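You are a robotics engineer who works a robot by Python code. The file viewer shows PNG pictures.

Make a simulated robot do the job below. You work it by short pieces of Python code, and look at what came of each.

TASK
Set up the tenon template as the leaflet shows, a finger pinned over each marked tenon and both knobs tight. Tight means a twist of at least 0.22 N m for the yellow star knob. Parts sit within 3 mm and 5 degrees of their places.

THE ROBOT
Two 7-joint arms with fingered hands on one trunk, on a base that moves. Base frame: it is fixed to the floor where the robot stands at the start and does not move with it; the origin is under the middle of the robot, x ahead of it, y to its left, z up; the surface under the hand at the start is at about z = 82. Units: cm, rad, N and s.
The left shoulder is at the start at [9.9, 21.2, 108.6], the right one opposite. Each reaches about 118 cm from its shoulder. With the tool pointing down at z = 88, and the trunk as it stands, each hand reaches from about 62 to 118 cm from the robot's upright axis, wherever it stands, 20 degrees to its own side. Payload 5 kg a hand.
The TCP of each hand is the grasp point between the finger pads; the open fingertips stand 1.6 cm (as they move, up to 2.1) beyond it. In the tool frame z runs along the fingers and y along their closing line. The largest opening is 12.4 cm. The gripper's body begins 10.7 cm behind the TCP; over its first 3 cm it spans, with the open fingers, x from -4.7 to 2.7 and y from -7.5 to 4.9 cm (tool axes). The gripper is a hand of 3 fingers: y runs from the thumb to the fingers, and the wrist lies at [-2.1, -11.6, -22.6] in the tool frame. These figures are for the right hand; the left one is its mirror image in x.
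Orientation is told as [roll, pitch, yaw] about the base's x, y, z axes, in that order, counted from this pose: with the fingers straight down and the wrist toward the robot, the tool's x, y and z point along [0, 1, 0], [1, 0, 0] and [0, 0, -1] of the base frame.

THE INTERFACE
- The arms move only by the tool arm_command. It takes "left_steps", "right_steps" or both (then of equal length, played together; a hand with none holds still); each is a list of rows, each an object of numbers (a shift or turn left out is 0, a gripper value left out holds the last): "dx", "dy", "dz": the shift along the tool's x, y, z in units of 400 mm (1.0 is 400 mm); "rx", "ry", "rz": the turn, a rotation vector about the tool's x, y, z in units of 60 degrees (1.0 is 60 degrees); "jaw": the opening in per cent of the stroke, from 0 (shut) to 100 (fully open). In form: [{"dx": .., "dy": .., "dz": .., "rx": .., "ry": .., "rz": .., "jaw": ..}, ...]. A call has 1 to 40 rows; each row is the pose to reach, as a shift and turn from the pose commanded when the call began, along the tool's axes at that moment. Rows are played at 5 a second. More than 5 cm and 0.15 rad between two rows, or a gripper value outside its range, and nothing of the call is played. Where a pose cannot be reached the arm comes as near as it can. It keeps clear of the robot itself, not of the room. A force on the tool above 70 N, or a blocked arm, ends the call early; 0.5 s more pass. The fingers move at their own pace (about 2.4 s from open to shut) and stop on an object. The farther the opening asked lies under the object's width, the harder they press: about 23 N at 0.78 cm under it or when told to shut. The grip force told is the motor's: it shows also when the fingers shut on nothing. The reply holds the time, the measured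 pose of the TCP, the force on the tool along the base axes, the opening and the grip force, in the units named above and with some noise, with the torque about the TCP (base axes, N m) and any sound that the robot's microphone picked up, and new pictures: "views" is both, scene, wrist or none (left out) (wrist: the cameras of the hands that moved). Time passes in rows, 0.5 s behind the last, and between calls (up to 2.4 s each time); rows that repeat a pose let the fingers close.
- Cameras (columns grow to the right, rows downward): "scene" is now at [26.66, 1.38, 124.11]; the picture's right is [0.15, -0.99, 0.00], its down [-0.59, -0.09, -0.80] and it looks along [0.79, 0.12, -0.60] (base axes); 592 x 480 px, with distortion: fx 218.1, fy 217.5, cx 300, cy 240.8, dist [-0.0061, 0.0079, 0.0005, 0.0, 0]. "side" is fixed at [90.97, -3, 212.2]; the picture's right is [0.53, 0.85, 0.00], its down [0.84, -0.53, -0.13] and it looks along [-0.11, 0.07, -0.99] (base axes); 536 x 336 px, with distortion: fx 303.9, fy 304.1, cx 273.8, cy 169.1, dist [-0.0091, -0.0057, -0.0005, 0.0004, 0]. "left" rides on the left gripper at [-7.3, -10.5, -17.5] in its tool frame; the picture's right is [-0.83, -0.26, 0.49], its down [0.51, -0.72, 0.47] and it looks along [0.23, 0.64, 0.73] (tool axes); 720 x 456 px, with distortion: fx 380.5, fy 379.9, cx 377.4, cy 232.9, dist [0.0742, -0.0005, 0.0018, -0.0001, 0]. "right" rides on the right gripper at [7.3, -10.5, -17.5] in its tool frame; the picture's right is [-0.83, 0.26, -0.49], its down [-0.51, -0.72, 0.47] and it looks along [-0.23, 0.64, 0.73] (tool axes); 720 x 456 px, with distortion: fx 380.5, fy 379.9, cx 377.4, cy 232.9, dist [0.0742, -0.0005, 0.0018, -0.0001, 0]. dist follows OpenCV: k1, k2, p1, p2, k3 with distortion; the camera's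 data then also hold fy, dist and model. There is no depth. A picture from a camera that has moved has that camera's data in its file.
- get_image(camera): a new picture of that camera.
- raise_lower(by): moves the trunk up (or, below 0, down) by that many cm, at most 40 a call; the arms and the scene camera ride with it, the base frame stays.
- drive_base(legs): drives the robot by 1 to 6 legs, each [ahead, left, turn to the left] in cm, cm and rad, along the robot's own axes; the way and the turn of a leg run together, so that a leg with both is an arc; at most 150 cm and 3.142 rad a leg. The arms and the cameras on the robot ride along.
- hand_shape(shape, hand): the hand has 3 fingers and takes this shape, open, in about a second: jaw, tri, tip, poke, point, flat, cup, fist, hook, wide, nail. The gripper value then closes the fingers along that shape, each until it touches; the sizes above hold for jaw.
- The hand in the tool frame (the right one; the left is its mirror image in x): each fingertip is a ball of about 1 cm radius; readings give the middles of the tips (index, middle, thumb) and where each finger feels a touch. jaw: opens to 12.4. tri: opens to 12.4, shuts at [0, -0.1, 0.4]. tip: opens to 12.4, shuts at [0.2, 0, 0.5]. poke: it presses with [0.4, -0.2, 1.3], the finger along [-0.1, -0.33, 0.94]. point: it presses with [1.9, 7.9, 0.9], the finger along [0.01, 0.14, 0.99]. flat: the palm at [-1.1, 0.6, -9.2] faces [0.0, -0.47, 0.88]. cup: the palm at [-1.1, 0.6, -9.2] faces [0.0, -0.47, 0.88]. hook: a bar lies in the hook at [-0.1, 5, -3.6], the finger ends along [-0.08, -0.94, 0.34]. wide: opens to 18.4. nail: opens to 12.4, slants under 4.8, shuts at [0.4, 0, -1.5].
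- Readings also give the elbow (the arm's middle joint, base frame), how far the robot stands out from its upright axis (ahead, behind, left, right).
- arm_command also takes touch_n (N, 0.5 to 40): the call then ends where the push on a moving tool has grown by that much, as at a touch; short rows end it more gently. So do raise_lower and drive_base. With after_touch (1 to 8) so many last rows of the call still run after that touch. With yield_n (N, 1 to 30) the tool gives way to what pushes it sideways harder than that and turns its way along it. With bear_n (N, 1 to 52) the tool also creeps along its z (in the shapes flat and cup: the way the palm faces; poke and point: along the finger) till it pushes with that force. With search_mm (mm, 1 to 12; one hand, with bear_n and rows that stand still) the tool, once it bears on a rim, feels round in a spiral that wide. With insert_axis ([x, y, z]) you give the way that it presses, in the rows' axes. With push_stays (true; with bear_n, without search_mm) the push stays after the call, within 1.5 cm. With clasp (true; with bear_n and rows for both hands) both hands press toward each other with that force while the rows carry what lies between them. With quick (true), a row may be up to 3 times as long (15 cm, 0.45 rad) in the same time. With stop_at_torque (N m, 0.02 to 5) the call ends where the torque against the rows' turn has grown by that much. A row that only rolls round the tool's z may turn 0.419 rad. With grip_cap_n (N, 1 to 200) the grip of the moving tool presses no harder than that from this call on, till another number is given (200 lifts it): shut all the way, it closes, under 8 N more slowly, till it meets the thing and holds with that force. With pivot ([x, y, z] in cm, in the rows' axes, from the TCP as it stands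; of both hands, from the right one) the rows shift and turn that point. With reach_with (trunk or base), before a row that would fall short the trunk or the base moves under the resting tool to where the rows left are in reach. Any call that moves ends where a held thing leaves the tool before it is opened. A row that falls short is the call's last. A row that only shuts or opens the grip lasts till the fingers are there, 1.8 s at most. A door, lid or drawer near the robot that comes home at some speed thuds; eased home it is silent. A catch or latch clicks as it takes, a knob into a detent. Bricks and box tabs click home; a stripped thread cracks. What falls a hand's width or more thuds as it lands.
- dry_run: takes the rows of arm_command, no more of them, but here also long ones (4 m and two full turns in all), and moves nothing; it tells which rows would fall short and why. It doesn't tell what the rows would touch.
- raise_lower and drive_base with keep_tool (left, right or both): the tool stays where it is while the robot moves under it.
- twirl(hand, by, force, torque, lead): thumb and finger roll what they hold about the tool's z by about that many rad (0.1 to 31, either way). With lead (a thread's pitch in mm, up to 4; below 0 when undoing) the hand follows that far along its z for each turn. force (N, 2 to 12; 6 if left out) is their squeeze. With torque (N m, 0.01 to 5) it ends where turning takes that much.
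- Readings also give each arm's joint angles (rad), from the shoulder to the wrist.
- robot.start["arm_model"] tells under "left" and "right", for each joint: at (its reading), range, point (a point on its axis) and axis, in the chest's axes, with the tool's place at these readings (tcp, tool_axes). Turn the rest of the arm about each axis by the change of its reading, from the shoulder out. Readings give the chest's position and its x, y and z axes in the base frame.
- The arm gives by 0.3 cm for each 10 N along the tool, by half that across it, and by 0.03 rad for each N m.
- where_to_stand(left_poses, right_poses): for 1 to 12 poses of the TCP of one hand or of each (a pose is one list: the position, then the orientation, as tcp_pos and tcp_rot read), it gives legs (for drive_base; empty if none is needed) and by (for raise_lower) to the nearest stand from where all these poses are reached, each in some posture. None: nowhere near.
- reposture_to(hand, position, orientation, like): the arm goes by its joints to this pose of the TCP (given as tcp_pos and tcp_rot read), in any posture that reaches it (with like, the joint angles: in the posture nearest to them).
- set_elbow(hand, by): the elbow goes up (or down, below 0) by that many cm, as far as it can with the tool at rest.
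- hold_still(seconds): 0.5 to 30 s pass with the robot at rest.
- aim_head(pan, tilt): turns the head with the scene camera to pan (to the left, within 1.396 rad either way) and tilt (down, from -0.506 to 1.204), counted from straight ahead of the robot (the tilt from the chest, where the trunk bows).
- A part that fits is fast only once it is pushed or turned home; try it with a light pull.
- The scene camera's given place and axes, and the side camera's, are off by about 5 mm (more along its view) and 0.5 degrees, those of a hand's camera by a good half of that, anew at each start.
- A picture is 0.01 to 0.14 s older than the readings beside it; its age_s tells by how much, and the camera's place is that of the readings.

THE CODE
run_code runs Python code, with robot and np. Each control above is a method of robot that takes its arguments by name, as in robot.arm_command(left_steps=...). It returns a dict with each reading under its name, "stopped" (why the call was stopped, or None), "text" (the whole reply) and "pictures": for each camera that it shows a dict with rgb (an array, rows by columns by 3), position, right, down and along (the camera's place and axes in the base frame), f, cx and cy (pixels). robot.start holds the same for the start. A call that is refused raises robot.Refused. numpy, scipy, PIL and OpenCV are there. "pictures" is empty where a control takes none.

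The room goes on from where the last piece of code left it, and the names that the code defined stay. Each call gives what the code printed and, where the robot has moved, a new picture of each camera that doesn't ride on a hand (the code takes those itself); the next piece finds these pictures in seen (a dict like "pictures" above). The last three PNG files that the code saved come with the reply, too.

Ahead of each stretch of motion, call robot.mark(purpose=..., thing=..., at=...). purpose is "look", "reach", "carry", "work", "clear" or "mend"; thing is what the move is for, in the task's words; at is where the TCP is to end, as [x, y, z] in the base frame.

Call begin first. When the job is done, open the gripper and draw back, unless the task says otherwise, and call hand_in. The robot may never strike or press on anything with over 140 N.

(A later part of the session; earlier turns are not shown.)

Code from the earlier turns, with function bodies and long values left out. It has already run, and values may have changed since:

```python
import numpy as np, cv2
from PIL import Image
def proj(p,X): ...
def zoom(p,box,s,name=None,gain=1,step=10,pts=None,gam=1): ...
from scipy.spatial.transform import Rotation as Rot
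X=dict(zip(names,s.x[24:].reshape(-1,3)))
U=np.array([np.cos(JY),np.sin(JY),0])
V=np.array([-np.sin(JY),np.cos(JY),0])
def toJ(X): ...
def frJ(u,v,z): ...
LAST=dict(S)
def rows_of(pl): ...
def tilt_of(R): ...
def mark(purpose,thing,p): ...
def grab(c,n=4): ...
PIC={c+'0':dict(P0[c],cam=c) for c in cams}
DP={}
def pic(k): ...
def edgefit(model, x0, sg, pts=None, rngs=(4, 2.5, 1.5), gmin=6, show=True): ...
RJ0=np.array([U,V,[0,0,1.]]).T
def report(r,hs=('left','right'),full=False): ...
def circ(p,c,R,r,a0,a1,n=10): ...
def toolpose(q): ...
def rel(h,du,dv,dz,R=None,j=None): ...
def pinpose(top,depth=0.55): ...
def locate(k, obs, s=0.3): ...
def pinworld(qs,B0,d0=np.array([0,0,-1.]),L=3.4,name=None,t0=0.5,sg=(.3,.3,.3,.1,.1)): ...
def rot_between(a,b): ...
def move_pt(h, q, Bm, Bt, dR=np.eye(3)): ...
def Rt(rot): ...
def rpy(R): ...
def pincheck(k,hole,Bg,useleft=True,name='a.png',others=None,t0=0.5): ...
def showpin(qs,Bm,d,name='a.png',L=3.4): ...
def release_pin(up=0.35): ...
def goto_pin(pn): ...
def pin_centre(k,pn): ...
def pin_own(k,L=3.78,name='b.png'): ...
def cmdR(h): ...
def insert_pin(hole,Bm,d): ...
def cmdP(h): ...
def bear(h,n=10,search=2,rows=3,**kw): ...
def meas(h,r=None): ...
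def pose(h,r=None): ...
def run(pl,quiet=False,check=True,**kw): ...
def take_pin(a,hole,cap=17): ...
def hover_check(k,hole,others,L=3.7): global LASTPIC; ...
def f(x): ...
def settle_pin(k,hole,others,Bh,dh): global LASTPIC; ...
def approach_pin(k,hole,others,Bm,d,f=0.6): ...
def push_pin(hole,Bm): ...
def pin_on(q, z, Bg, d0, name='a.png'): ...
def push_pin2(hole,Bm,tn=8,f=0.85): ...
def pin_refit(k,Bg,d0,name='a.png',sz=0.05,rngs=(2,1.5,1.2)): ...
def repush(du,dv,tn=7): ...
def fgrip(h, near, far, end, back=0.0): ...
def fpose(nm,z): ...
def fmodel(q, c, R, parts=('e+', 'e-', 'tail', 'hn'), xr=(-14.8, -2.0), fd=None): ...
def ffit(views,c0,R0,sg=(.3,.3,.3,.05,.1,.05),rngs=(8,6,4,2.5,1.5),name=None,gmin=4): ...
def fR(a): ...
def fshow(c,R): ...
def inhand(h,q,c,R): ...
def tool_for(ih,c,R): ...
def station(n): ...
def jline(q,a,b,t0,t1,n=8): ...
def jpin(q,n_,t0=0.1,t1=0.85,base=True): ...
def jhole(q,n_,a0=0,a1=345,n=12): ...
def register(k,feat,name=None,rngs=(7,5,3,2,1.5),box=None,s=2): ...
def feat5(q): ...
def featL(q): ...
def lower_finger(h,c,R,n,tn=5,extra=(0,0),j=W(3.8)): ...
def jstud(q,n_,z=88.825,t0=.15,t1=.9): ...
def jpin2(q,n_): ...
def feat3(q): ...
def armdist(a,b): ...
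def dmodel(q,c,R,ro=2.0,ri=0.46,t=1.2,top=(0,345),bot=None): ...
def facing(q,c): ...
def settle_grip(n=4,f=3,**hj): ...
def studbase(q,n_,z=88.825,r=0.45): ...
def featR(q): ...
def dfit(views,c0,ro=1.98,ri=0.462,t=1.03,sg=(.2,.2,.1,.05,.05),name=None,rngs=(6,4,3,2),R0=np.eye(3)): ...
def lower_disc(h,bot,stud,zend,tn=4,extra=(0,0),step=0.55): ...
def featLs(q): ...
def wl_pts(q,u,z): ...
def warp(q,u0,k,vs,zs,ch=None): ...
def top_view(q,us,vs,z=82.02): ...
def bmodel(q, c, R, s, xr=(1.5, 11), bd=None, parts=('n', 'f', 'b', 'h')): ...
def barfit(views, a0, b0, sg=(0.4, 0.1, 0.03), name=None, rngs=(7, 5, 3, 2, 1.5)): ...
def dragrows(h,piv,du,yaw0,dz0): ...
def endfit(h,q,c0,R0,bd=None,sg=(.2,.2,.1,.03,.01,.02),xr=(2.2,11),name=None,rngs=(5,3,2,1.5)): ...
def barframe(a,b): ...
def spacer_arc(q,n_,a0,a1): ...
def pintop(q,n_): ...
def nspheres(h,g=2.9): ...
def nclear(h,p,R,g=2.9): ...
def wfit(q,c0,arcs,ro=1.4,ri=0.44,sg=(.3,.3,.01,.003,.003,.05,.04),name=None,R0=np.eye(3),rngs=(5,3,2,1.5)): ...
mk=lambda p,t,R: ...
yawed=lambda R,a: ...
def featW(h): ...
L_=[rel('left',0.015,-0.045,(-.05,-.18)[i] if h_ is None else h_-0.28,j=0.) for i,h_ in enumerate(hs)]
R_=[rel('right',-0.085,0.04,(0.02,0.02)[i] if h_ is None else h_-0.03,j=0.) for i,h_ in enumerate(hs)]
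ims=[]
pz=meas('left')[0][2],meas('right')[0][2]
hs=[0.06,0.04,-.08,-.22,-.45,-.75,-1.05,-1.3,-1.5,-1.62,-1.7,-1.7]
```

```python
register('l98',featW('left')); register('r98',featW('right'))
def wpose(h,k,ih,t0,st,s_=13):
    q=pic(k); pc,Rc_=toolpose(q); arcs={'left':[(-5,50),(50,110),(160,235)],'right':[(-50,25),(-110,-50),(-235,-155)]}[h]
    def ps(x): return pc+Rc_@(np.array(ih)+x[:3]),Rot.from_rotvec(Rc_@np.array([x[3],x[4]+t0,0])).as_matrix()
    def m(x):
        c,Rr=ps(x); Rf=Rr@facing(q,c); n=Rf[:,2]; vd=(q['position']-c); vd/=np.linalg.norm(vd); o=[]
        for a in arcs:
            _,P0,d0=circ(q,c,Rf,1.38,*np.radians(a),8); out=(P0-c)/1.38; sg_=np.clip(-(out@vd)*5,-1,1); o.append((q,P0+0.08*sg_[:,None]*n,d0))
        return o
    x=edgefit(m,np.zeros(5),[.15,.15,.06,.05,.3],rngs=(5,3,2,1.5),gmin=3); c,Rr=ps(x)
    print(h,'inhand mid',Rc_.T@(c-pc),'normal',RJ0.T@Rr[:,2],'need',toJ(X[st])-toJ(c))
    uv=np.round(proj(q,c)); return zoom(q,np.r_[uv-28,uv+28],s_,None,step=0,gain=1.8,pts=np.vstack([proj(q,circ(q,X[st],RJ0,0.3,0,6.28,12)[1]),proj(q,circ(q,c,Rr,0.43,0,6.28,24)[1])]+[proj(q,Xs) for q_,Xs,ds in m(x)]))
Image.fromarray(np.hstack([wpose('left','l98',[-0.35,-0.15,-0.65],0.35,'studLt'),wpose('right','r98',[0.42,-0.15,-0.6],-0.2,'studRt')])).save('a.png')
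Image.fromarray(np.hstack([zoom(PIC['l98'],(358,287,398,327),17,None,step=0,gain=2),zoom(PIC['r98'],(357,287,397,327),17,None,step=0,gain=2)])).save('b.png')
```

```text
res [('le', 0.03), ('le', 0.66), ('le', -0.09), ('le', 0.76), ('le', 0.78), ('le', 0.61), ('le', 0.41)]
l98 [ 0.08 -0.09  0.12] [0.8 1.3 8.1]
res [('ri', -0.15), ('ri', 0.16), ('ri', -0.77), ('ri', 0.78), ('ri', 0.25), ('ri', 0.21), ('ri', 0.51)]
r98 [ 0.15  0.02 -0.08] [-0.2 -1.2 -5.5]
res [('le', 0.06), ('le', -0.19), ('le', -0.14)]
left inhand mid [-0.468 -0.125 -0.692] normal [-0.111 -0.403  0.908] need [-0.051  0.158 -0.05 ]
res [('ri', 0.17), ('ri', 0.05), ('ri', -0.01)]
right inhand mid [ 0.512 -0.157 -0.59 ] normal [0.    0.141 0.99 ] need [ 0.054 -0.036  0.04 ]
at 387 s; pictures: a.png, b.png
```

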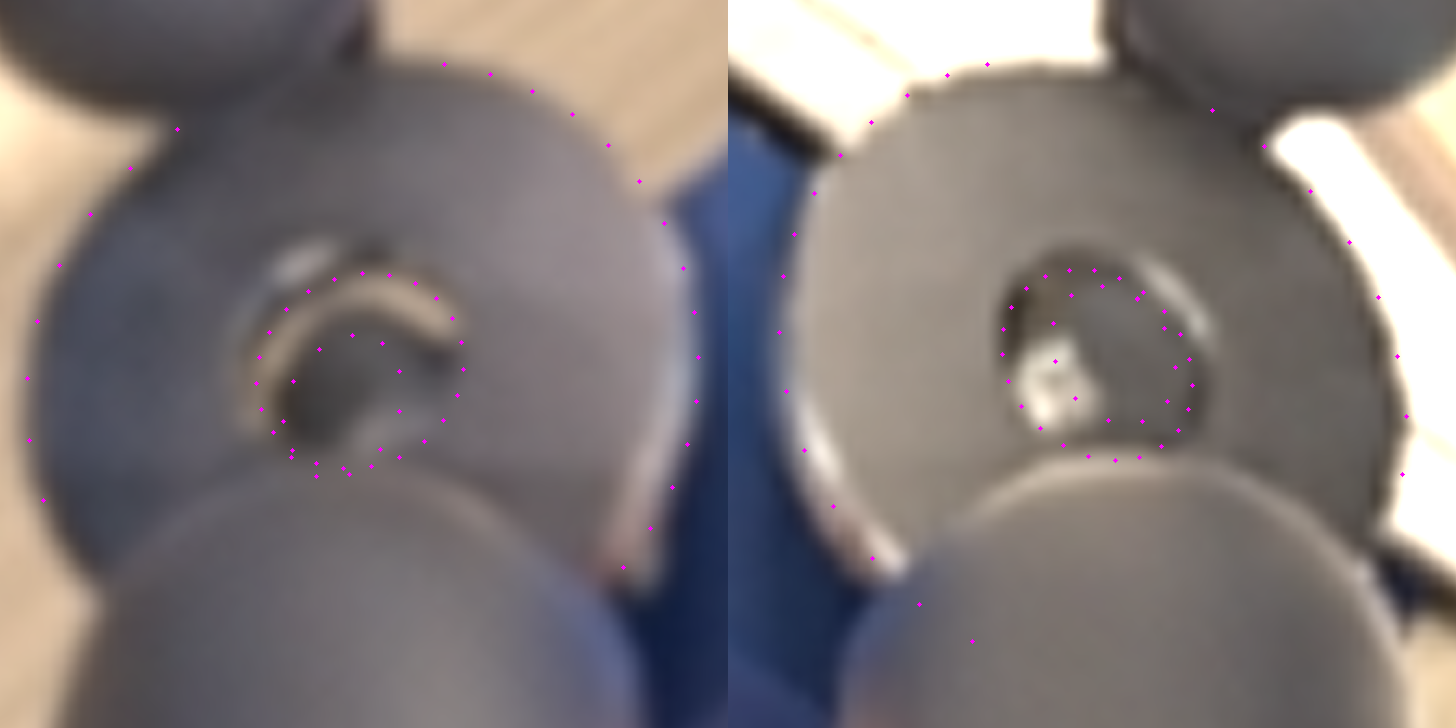

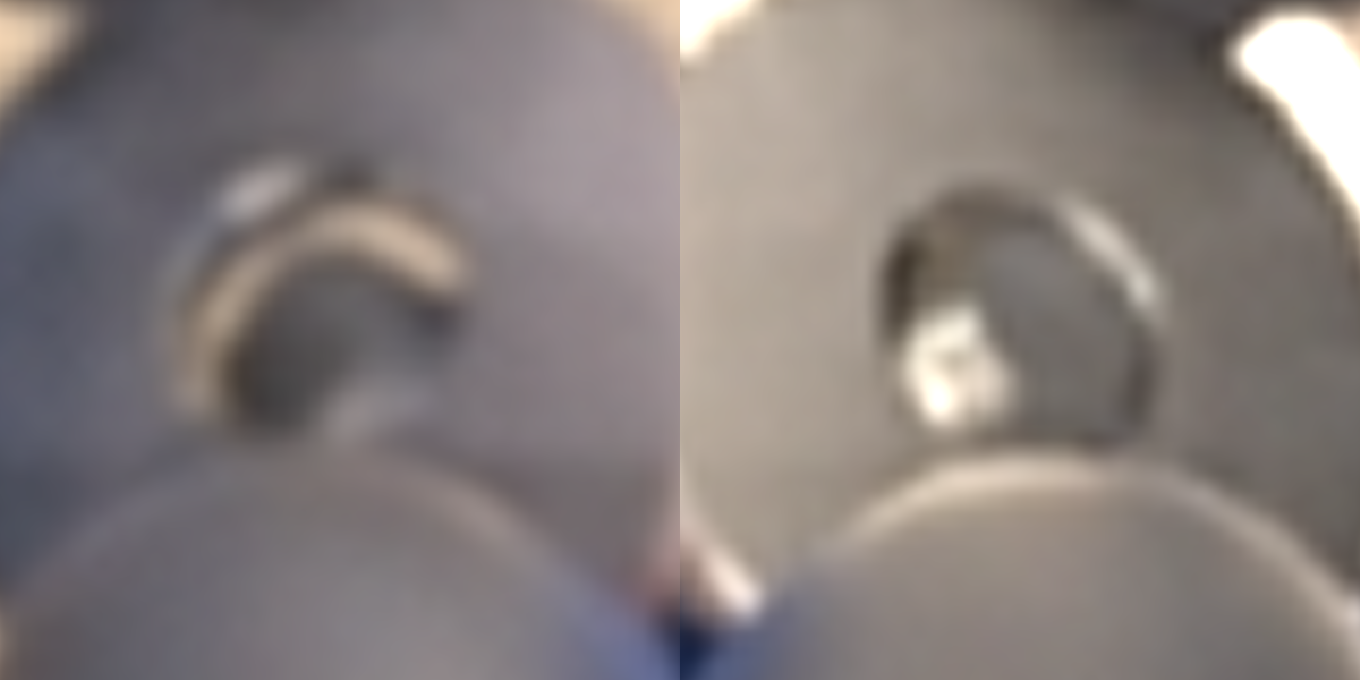

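```python
PIC['l99']=grab('left'); PIC['r99']=grab('right')
register('l99',featW('left')); register('r99',featW('right'))
a=wpose('left','l99',(-0.47,-0.125,-0.69),0.42,'studLt')
b=wpose('right','r99',(0.51,-0.16,-0.59),-0.1,'studRt')
Image.fromarray(np.hstack([a,b])).save('a.png')
ims=[]
for k,st in(('l99','studLt'),('r99','studRt')):
    q=pic(k); uv=np.round(proj(q,X[st])); ims.append(zoom(q,np.r_[uv-60,uv+60],6,None,step=0,gain=1.6))
Image.fromarray(np.hstack(ims)).save('b.png')
report(LAST)
```

```text
res [('le', 0.03), ('le', 0.65), ('le', -0.14), ('le', 0.76), ('le', 0.78), ('le', 0.68), ('le', 0.51)]
l99 [ 0.08 -0.09  0.12] [0.8 1.3 8.1]
res [('ri', -0.15), ('ri', 0.18), ('ri', -0.78), ('ri', 0.79), ('ri', 0.25), ('ri', 0.2), ('ri', 0.51)]
r99 [ 0.15  0.02 -0.08] [-0.2 -1.2 -5.5]
res [('le', 0.08), ('le', -0.2), ('le', -0.12)]
left inhand mid [-0.482 -0.144 -0.725] normal [-0.103 -0.404  0.909] need [-0.028  0.172 -0.08 ]
res [('ri', 0.19), ('ri', 0.06), ('ri', -0.01)]
right inhand mid [ 0.511 -0.156 -0.586] normal [-0.001  0.14   0.99 ] need [ 0.053 -0.035  0.043]
STOPPED: stopped in row 5 (left hand): the force on the tool changed by as much as was asked; the commanded pose now lies on the row's line, as far along as the tool got
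left J [ 0.47 22.12 92.97] yaw,tx,ty [-0.103 -0.048  0.099] F [0.0, -0.2, 0.6] T [-0.04, 0.01, 0.0] gap 1.74 grip 5.5
   q [2.436, 1.246, -1.693, 2.169, 1.058, -1.299, 1.007] elbJ [-37.  60. 113.] tips [[-0.62, 1.76, -1.41], [1.16, -0.34, -6.78], [-0.4, -2.26, -1.54]] touch [[-0.32, 1.14, -0.71], None, [-0.21, -1.63, -0.62]]
right J [  0.47 -21.74  92.88] yaw,tx,ty [ 0.096 -0.041 -0.001] F [1.6, -0.2, -0.1] T [-0.02, -0.01, -0.03] gap 1.71 grip 5.3
   q [2.032, 0.81, -1.227, 2.005, 1.012, -1.395, 0.911] elbJ [-37. -60. 104.] tips [[0.53, 1.82, -1.38], [-1.24, -0.32, -6.92], [0.24, -2.34, -1.65]] touch [[0.21, 1.09, -0.6], None, [-0.02, -1.63, -0.62]]
t 386.9
at 387 s; pictures: a.png, b.png
```

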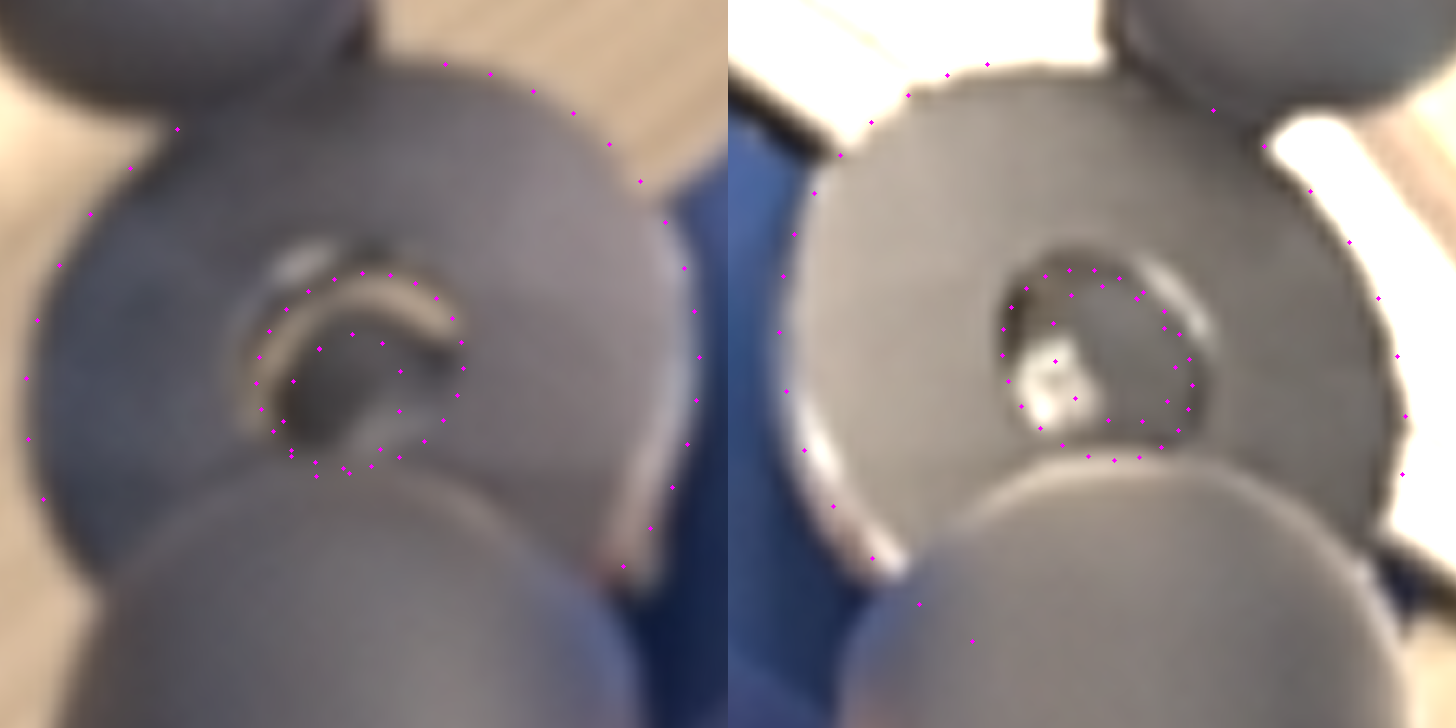

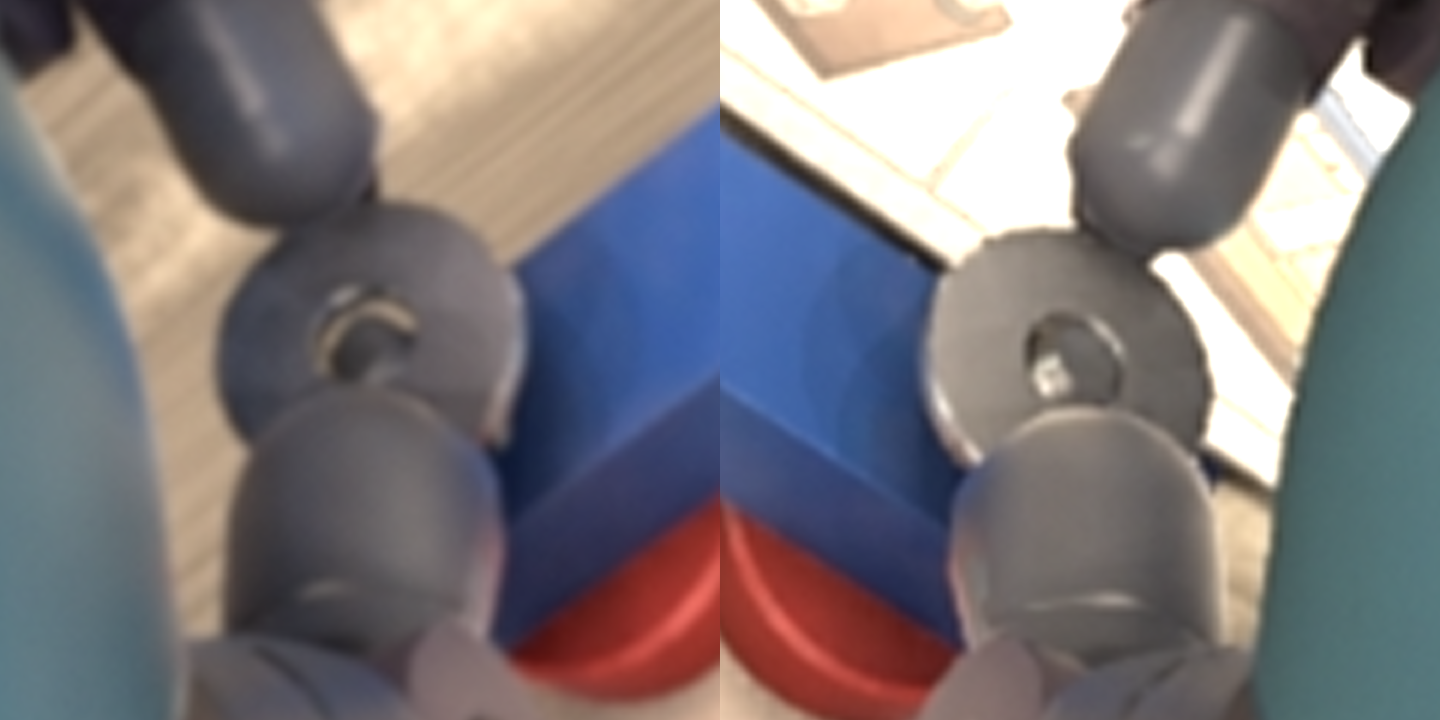

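```python
mark('carry','washer',frJ(0.52,-21.76,91.3))
run({'right':[rel('right',0.06,-0.02,-d,j=0) for d in (0.02,0.15,0.35,0.6,0.95,1.3,1.5,1.6,1.6)]},touch_n=4)
PIC['r100']=grab('right'); register('r100',featW('right'))
b=wpose('right','r100',(0.51,-0.16,-0.59),-0.1,'studRt')
q=pic('r100'); uv=np.round(proj(q,X['studRt'])); c=zoom(q,np.r_[uv-52,uv+52],7,None,step=0,gain=1.6)
Image.fromarray(np.hstack([b,c])).save('a.png')
```

```text
right J [  0.47 -21.73  91.26] yaw,tx,ty [ 0.096 -0.041 -0.001] F [1.0, -0.2, 1.8] T [0.03, 0.01, -0.01] gap 1.75 grip 4.3
   q [2.009, 0.813, -1.232, 2.007, 0.988, -1.379, 0.916] elbJ [-37. -60. 103.] tips [[0.53, 1.82, -1.38], [-1.24, -0.32, -6.92], [0.24, -2.34, -1.65]] touch [[0.2, 1.08, -0.54], None, [-0.03, -1.53, -0.7]]
t 388.8
res [('ri', -0.06), ('ri', 0.51), ('ri', -0.29), ('ri', 0.57), ('ri', 0.93), ('ri', 0.05), ('ri', 1.64)]
r100 [-0.11 -0.09  0.17] [ 1.6 -5.4 -6.6]
res [('ri', -0.01), ('ri', 0.18), ('ri', 0.02)]
right inhand mid [ 0.474 -0.028 -0.596] normal [-0.041  0.004  0.999] need [-0.215 -0.052  1.674]
at 389 s; pictures: scene, side, a.png
```

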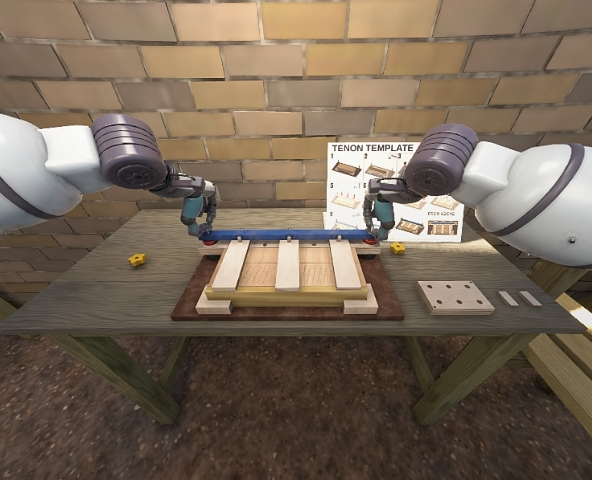

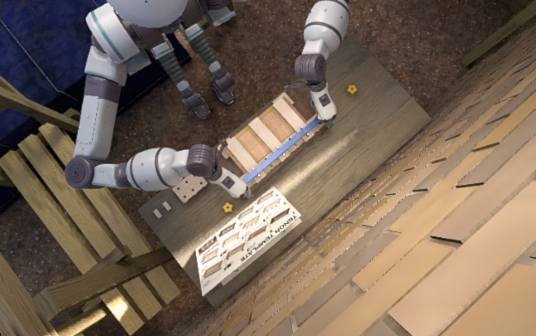

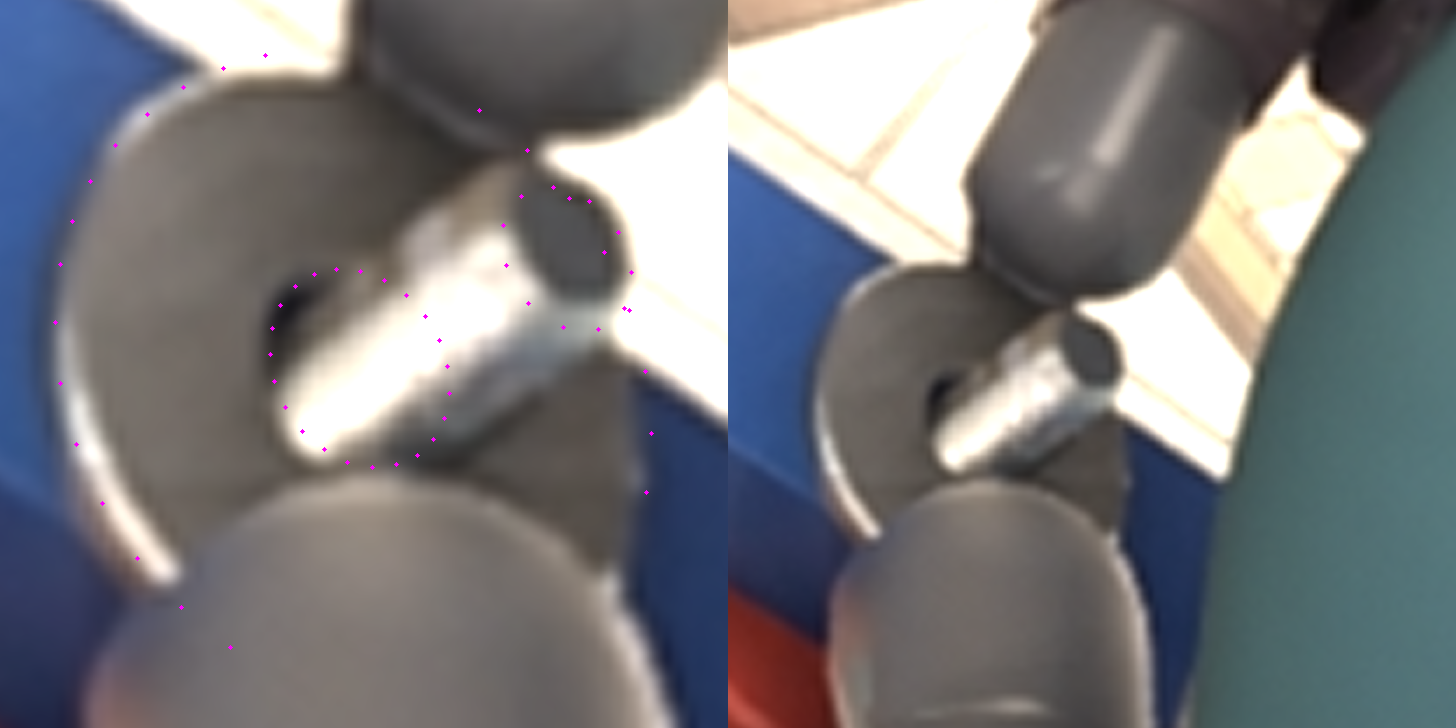

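```python
q=pic('l99'); pc,Rc_=toolpose(q); ihL=np.array([-0.478,-0.135,-0.71]); Bm=pc+Rc_@ihL
n=RJ0@np.array([-0.08,-0.39,0.917]); n/=np.linalg.norm(n)
dR=rot_between(n,np.array([0,0,1.]))
Bt=X['studLt']+[0,0,0.3]
p1,R1=move_pt('left',q,Bm,Bt,dR)
print(toJ(p1),tilt_of(R1), toJ(pose('left')[0]))
p0,R0=pose('left'); rv=Rot.from_matrix(dR).as_rotvec()
rows=[]
for s,lift in((0.08,0.5),(0.3,0.9),(0.6,1),(0.85,1),(1,1)):
    d=Rot.from_rotvec(rv*s).as_matrix(); B=Bm+(Bt-Bm)*np.array([min(1,s*1.3),min(1,s*1.3),lift])
    pp,RR=move_pt('left',q,Bm,B,d); rows.append((pp,RR,0))
print(robot.dry_run(**rows_of({'left':rows}))['text'][:600])
```

```text
[ 0.406 21.901 93.155] [-0.093 -0.007 -0.307] [ 0.505 22.032 93.091]
every row is in reach
left fingertips at the last pose, as now bent (base frame): [[71.9, 32.8, 94.6], [69.6, 35.9, 99.0], [67.9, 32.9, 94.7]]
at 389 s; pictures: scene, side
```

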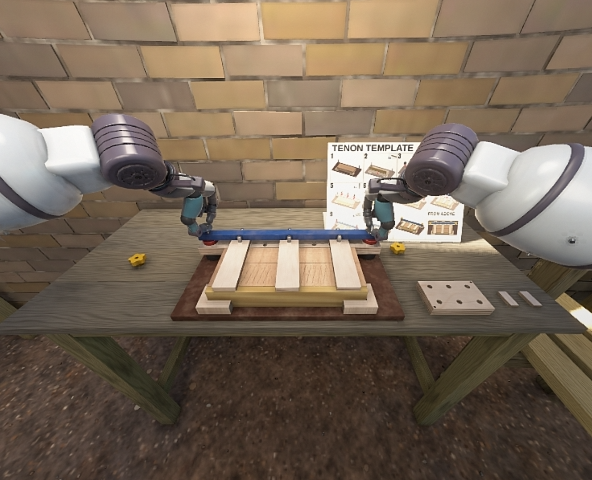

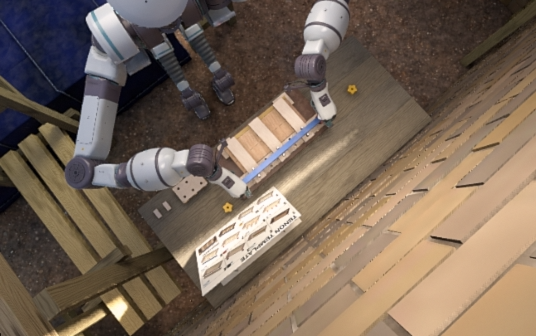

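```python
mark('carry','washer',frJ(0.4,21.9,91.5))
run({'left':rows+[rows[-1]]})
PIC['l101']=grab('left'); register('l101',featW('left'),'c.png')
b=wpose('left','l101',(-0.478,-0.135,-0.71),0.32,'studLt')
q=pic('l101'); uv=np.round(proj(q,X['studLt'])); c=zoom(q,np.r_[uv-52,uv+52],7,None,step=0,gain=1.6)
Image.fromarray(np.hstack([b,c])).save('a.png')
```

```text
left J [ 0.23 21.87 93.04] yaw,tx,ty [-0.094 -0.005 -0.306] F [-1.1, 0.2, 0.4] T [-0.02, 0.0, -0.01] gap 1.73 grip 2.9
   q [2.356, 1.377, -1.628, 2.096, 1.339, -0.988, 0.956] elbJ [-42.  63. 111.] tips [[-0.49, 1.63, -1.4], [1.17, -0.38, -6.64], [-0.22, -2.29, -1.57]] touch [[-0.12, 1.1, -0.71], None, [-0.36, -1.62, -0.65]]
t 390.3
res [('le', 0.08), ('le', -0.22), ('le', 0.14), ('le', 0.67), ('le', 0.27), ('le', 0.84), ('le', -0.35)]
l101 [-0.19 -0.13 -0.48] [-1.1 -0.5  7.7]
res [('le', -0.12), ('le', -0.02), ('le', 0.01)]
left inhand mid [-0.377 -0.248 -0.722] normal [0.025 0.076 0.997] need [ 0.438 -0.367 -0.826]
at 390 s; pictures: scene, side, c.png, a.png
```

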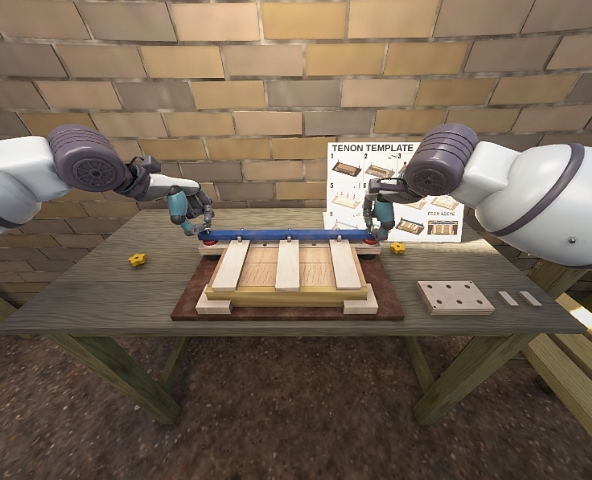

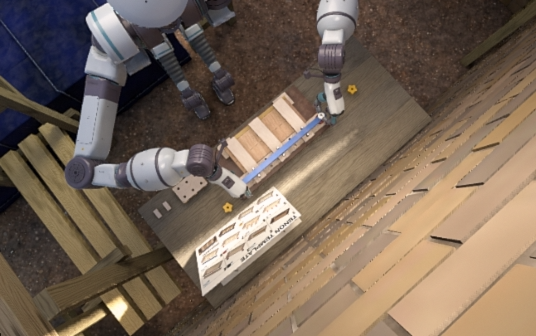

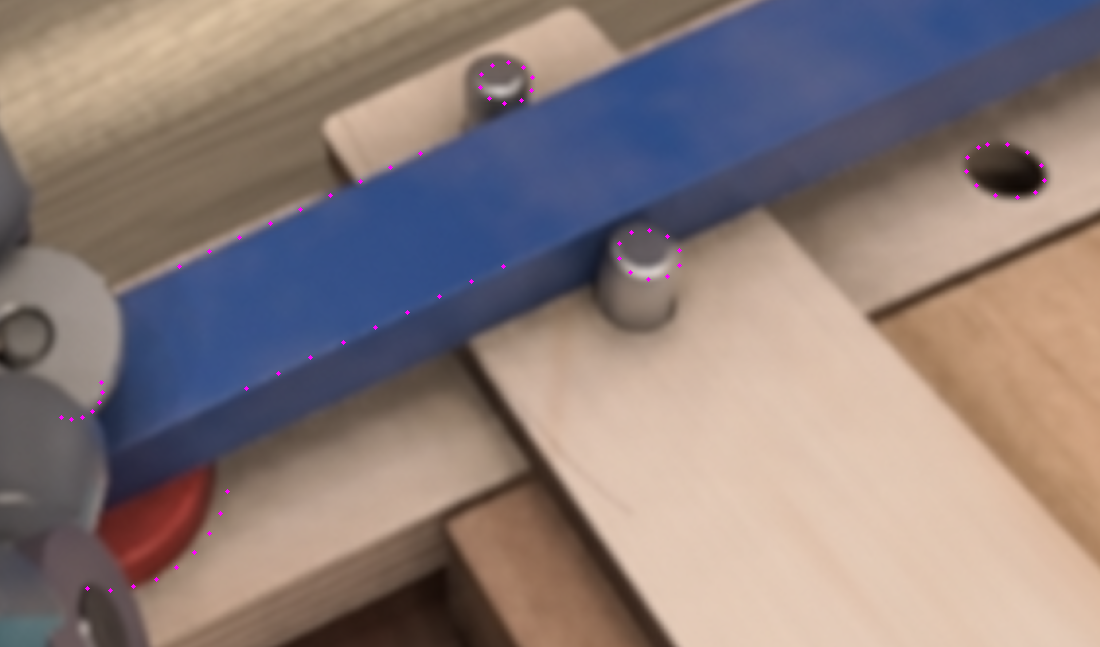

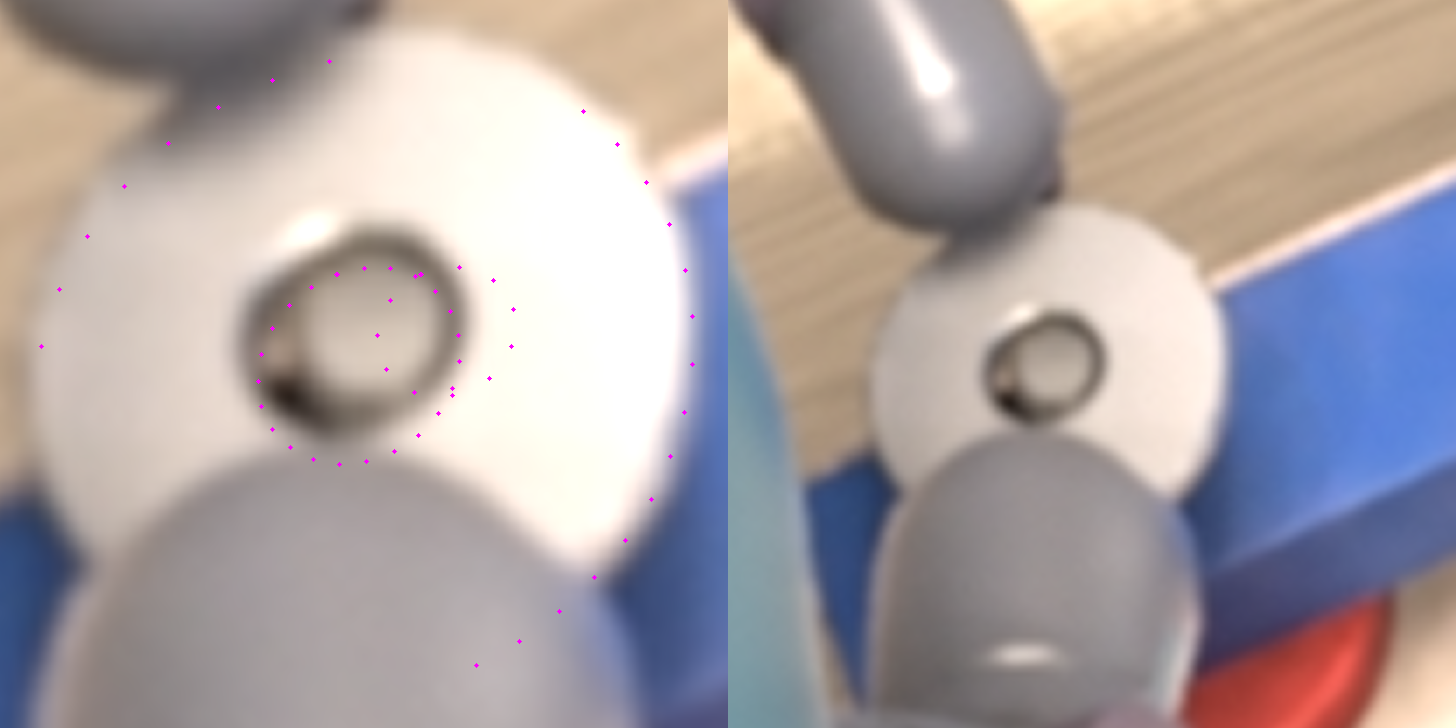

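```python
def featW2(h):
    f0=featW(h); st='studLt' if h=='left' else 'studRt'
    def f(q):
        o=f0(q)[:-1]
        return o
    return f
DP.pop('l101',None)
register('l101',featW2('left'),'c.png',rngs=(4,3,2,1.5))
q=pic('l101'); uv0=np.round(proj(pic('l101'),toolpose(q)[0]+toolpose(q)[1]@ihL))
print('stud px',proj(q,X['studLt']),'washer px',proj(q,toolpose(q)[0]+toolpose(q)[1]@ihL),toJ(toolpose(q)[0]+toolpose(q)[1]@ihL), toJ(toolpose(q)[0]))
zoom(q,np.r_[uv0-14,uv0+14],30,'a.png',step=2,gain=1.3,pts=proj(q,circ(q,X['studLt'],RJ0,0.28,0,6.28,16)[1]))
```

```text
res [('le', 0.09), ('le', -0.27), ('le', -0.01), ('le', 0.9), ('le', 0.78), ('le', 1.05)]
l101 [-0.11 -0.14 -0.27] [-2.8  0.5  6.1]
stud px [381.4   306.693] washer px [377.683 306.372] [-0.044 21.743 94.177] [ 0.119 21.974 93.358]
at 390 s; pictures: c.png, a.png
```

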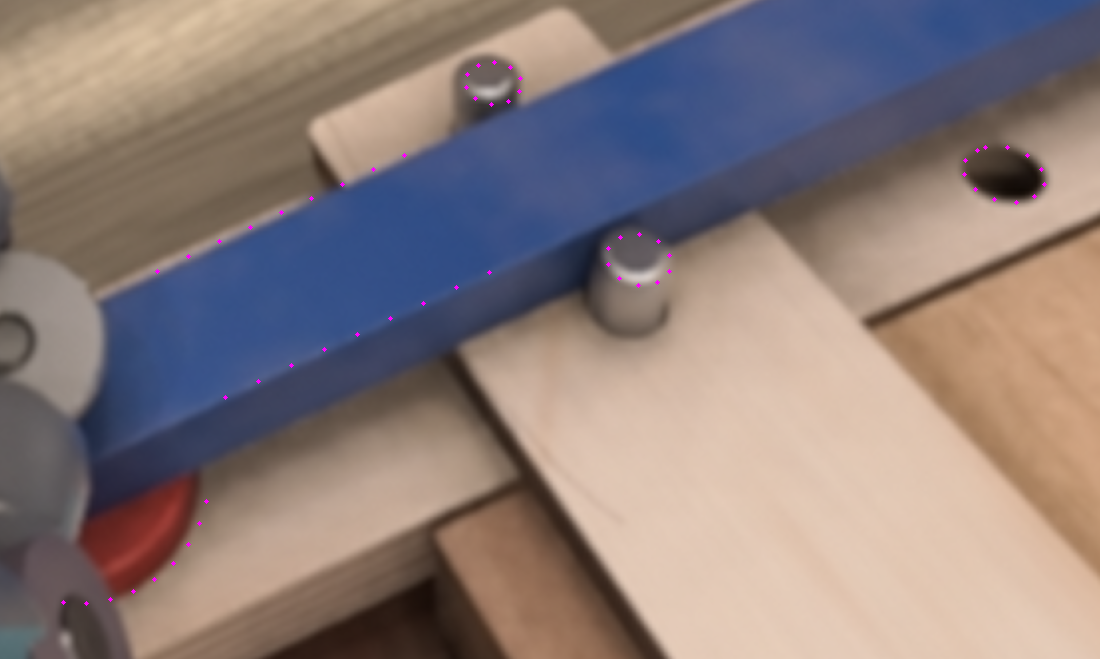

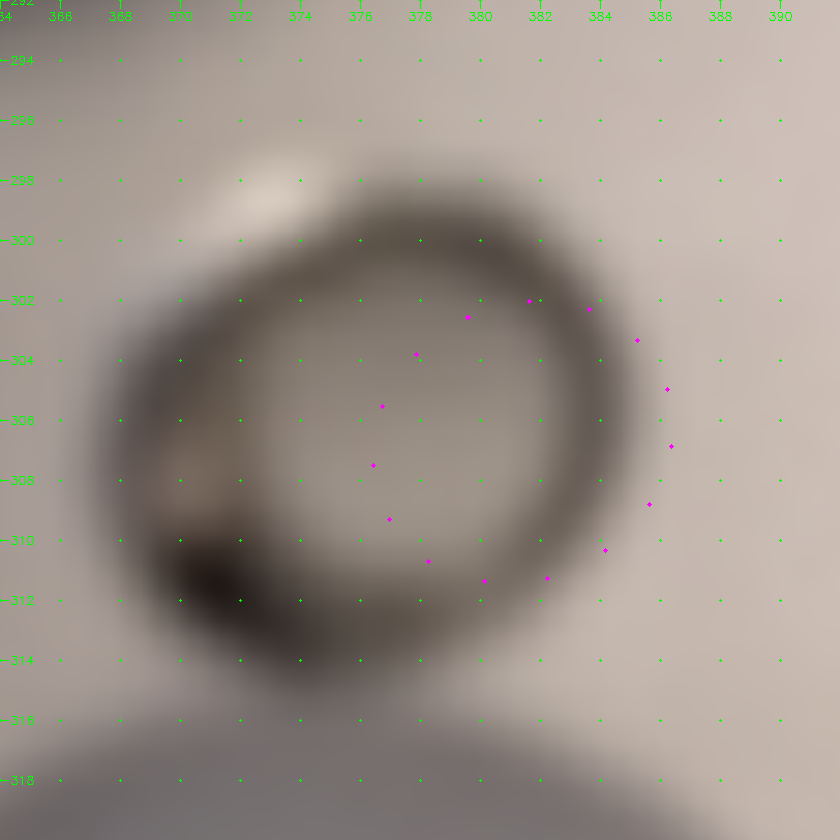

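```python
DP['l101']=np.zeros(6)
rows=[rel('left',0.1,-0.03,-0.03,j=0)]+[rel('left',0.16,-0.04,-d,j=0) for d in (0.13,0.27,0.42,0.62,0.9,1.25,1.6,1.82,1.92,1.92)]
run({'left':rows},touch_n=4)
PIC['l102']=grab('left')
q=pic('l102'); c=zoom(q,np.r_[uv0-52,uv0+52],8,'a.png',step=0,gain=1.3)
```

```text
STOPPED: stopped in row 11 (left hand): the force on the tool changed by as much as was asked; the commanded pose now lies on the row's line, as far along as the tool got
left J [ 0.31 21.87 91.4 ] yaw,tx,ty [-0.092 -0.007 -0.303] F [0.4, 0.0, 0.5] T [0.02, 0.01, 0.02] gap 1.74 grip 3.2
   q [2.325, 1.375, -1.632, 2.094, 1.311, -0.963, 0.965] elbJ [-42.  63. 110.] tips [[-0.49, 1.63, -1.4], [1.21, -0.4, -6.56], [-0.22, -2.29, -1.57]] touch [[-0.37, 1.08, -0.64], None, [-0.03, -1.48, -0.56]]
t 393.1
at 393 s; pictures: scene, side, a.png
```

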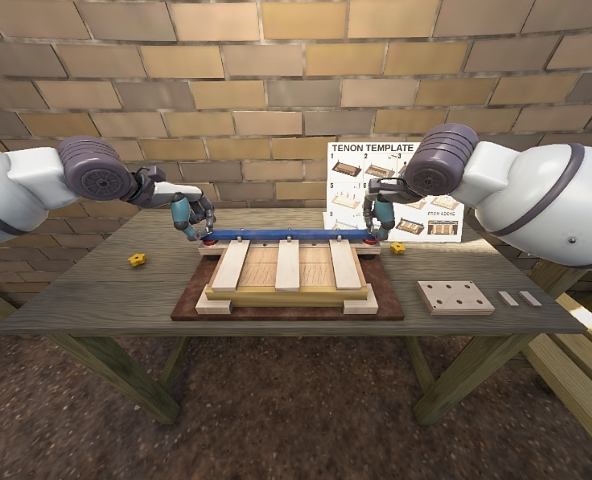

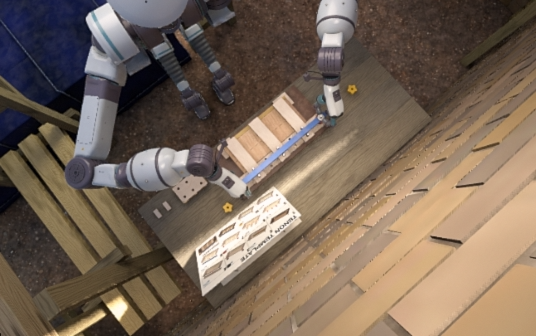

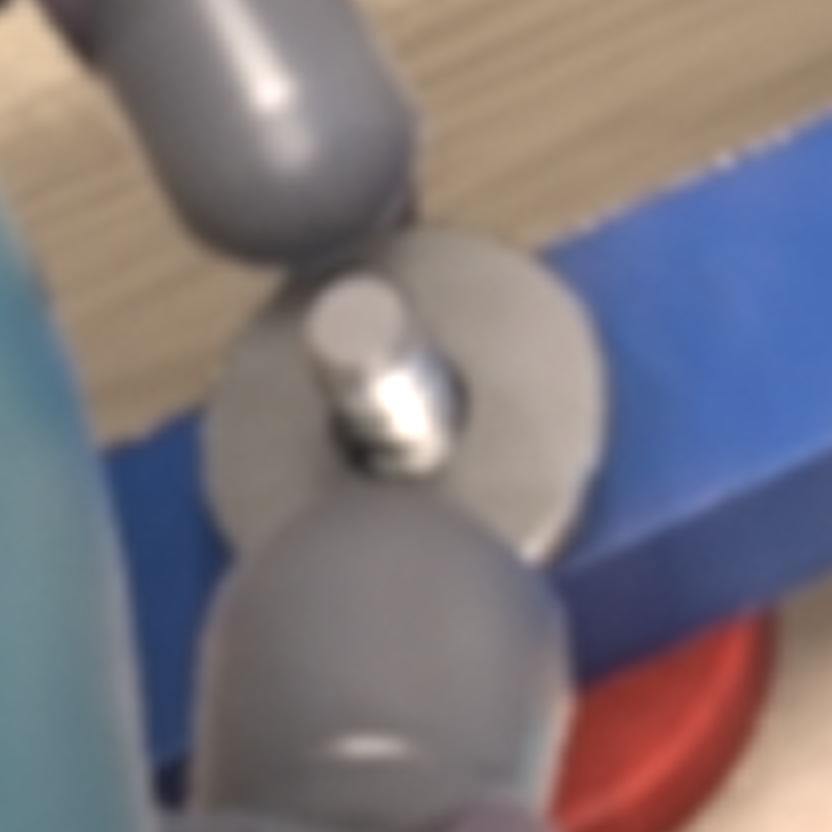

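```python
print([k for k in X if 'knob' in k],[toJ(X[k]) for k in X if 'knob' in k])
best={}
for kn in('knobL','knobR'):
    L=[]
    for k in PIC:
        try:
            q=pic(k)
        except Exception as e: continue
        if PIC[k].get('cam') not in('left','right'): continue
        d=X[kn]-q['position']
        if d@q['along']<5: continue
        uv=proj(q,X[kn])
        if 30<uv[0]<690 and 30<uv[1]<426: L.append((np.linalg.norm(d),k,np.round(uv)))
    L.sort(key=lambda t:t[0]); best[kn]=L; print(kn,[(round(a,1),b) for a,b,c in L[:30]])
ims=[]
for kn in best:
    row=[]
    seen_=[]
    for d,k,uv in best[kn]:
        p=pic(k)['position']
        if any(np.linalg.norm(p-s)<2.5 for s in seen_): continue
        seen_.append(p); r=380*3.5/d
        im=zoom(pic(k),np.r_[uv-r,uv+r],140/r,None,step=0,gain=1.2); im=cv2.resize(im,(280,280)); cv2.putText(im,k,(5,20),0,0.7,(0,0,255),2); row.append(im)
        if len(row)==10: break
    while len(row)<10: row.append(np.zeros((280,280,3),np.uint8))
    ims+= [np.hstack(row[:5]),np.hstack(row[5:])]
Image.fromarray(np.vstack(ims)).save('a.png')
```

```text
['knobL', 'knobR'] [array([-1.454, 43.094, 84.524]), array([  3.247, -31.236,  84.527])]
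knobL [(np.float64(28.0), 'l67'), (np.float64(29.6), 'l58'), (np.float64(30.5), 'l66'), (np.float64(32.9), 'l30'), (np.float64(32.9), 'l26'), (np.float64(32.9), 'l31'), (np.float64(32.9), 'l35'), (np.float64(32.9), 'l27'), (np.float64(33.0), 'l22'), (np.float64(33.0), 'l32'), (np.float64(46.9), 'l69'), (np.float64(48.7), 'l68'), (np.float64(72.1), 'r62')]
knobR [(np.float64(24.1), 'l11'), (np.float64(25.8), 'r60'), (np.float64(25.9), 'r59'), (np.float64(26.8), 'r61'), (np.float64(29.1), 'r58'), (np.float64(30.3), 'l10'), (np.float64(30.6), 'r21'), (np.float64(31.7), 'r71'), (np.float64(32.0), 'r100'), (np.float64(33.1), 'r89'), (np.float64(33.3), 'r98'), (np.float64(33.3), 'r99'), (np.float64(33.4), 'r96'), (np.float64(33.4), 'r97'), (np.float64(34.0), 'r95'), (np.float64(34.2), 'r20'), (np.float64(35.4), 'r68'), (np.float64(35.5), 'r70'), (np.float64(35.6), 'r41'), (np.float64(35.7), 'r30'), (np.float64(36.0), 'l9'), (np.float64(36.1), 'r88'), (np.float64(36.3), 'r51'), (np.float64(36.3), 'r19'), (np.float64(38.4), 'r72'), (np.float64(39.1), 'r24'), (np.float64(39.2), 'r23'), (np.float64(39.5), 'r18'), (np.float64(39.6), 'r35'), (np.float64(40.0), 'r47')]
at 393 s; pictures: a.png
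```

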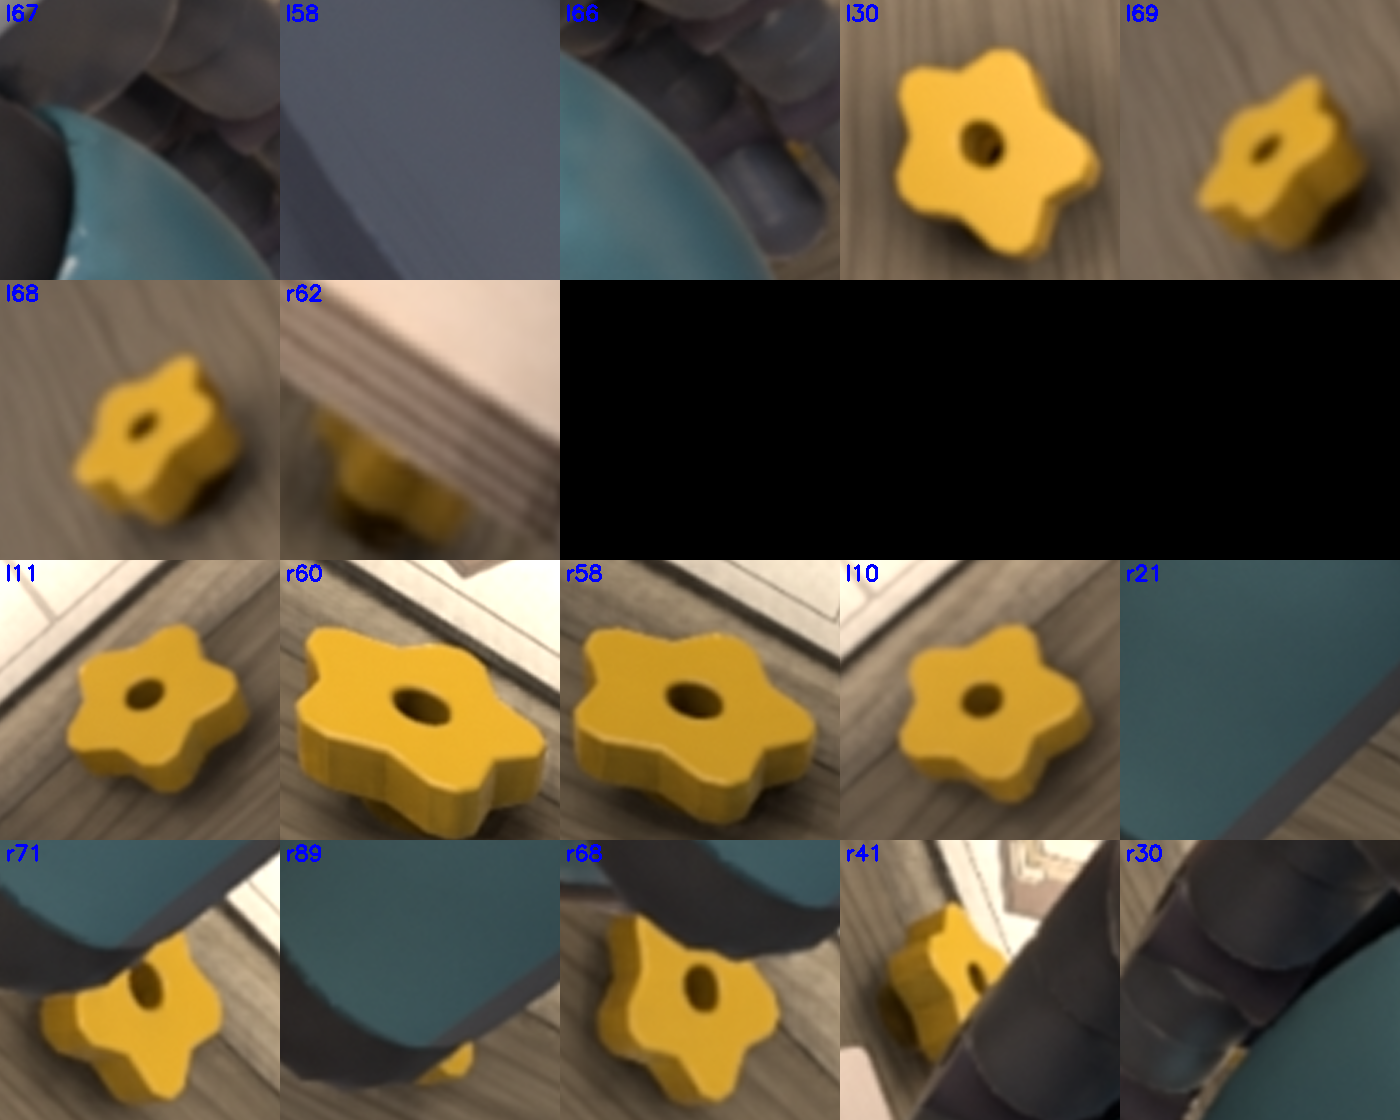

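```python
def rectJ(q,c,half=3.5,s=60,gain=1.1):
    n=int(2*half*s); a=(np.arange(n)-n/2)/s
    VV,UU=np.meshgrid(-a,-a)
    Pw=c[None,None]+UU[...,None]*U+VV[...,None]*V
    uv=proj(q,Pw.reshape(-1,3)).reshape(n,n,2).astype(np.float32)
    im=cv2.remap(np.asarray(q['rgb'],np.float32),uv[...,0],uv[...,1],cv2.INTER_CUBIC); im=np.clip(im*gain,0,255).astype(np.uint8).copy()
    for r in(0.4,1.5,2.0,2.5): cv2.circle(im,(n//2,n//2),int(r*s),(0,0,255),1)
    for an in range(0,360,10):
        d=np.array([-np.sin(np.radians(an)),-np.cos(np.radians(an))]); p1=(n/2+d*2.6*s).astype(int); p2=(n/2+d*(2.9 if an%30==0 else 2.7)*s).astype(int); cv2.line(im,tuple(p1),tuple(p2),(0,255,0),1)
        if an%30==0: cv2.putText(im,str(an),tuple((n/2+d*3.15*s+[-12,4]).astype(int)),0,0.4,(0,255,0),1)
    return im
ims=[rectJ(pic(k),X[kn]) for k,kn in(('l30','knobL'),('l69','knobL'),('l68','knobL'),('l10','knobR'),('r58','knobR'),('r60','knobR'))]
Image.fromarray(np.vstack([np.hstack(ims[:3]),np.hstack(ims[3:])])).save('a.png')
```

```text
at 393 s; pictures: a.png
```

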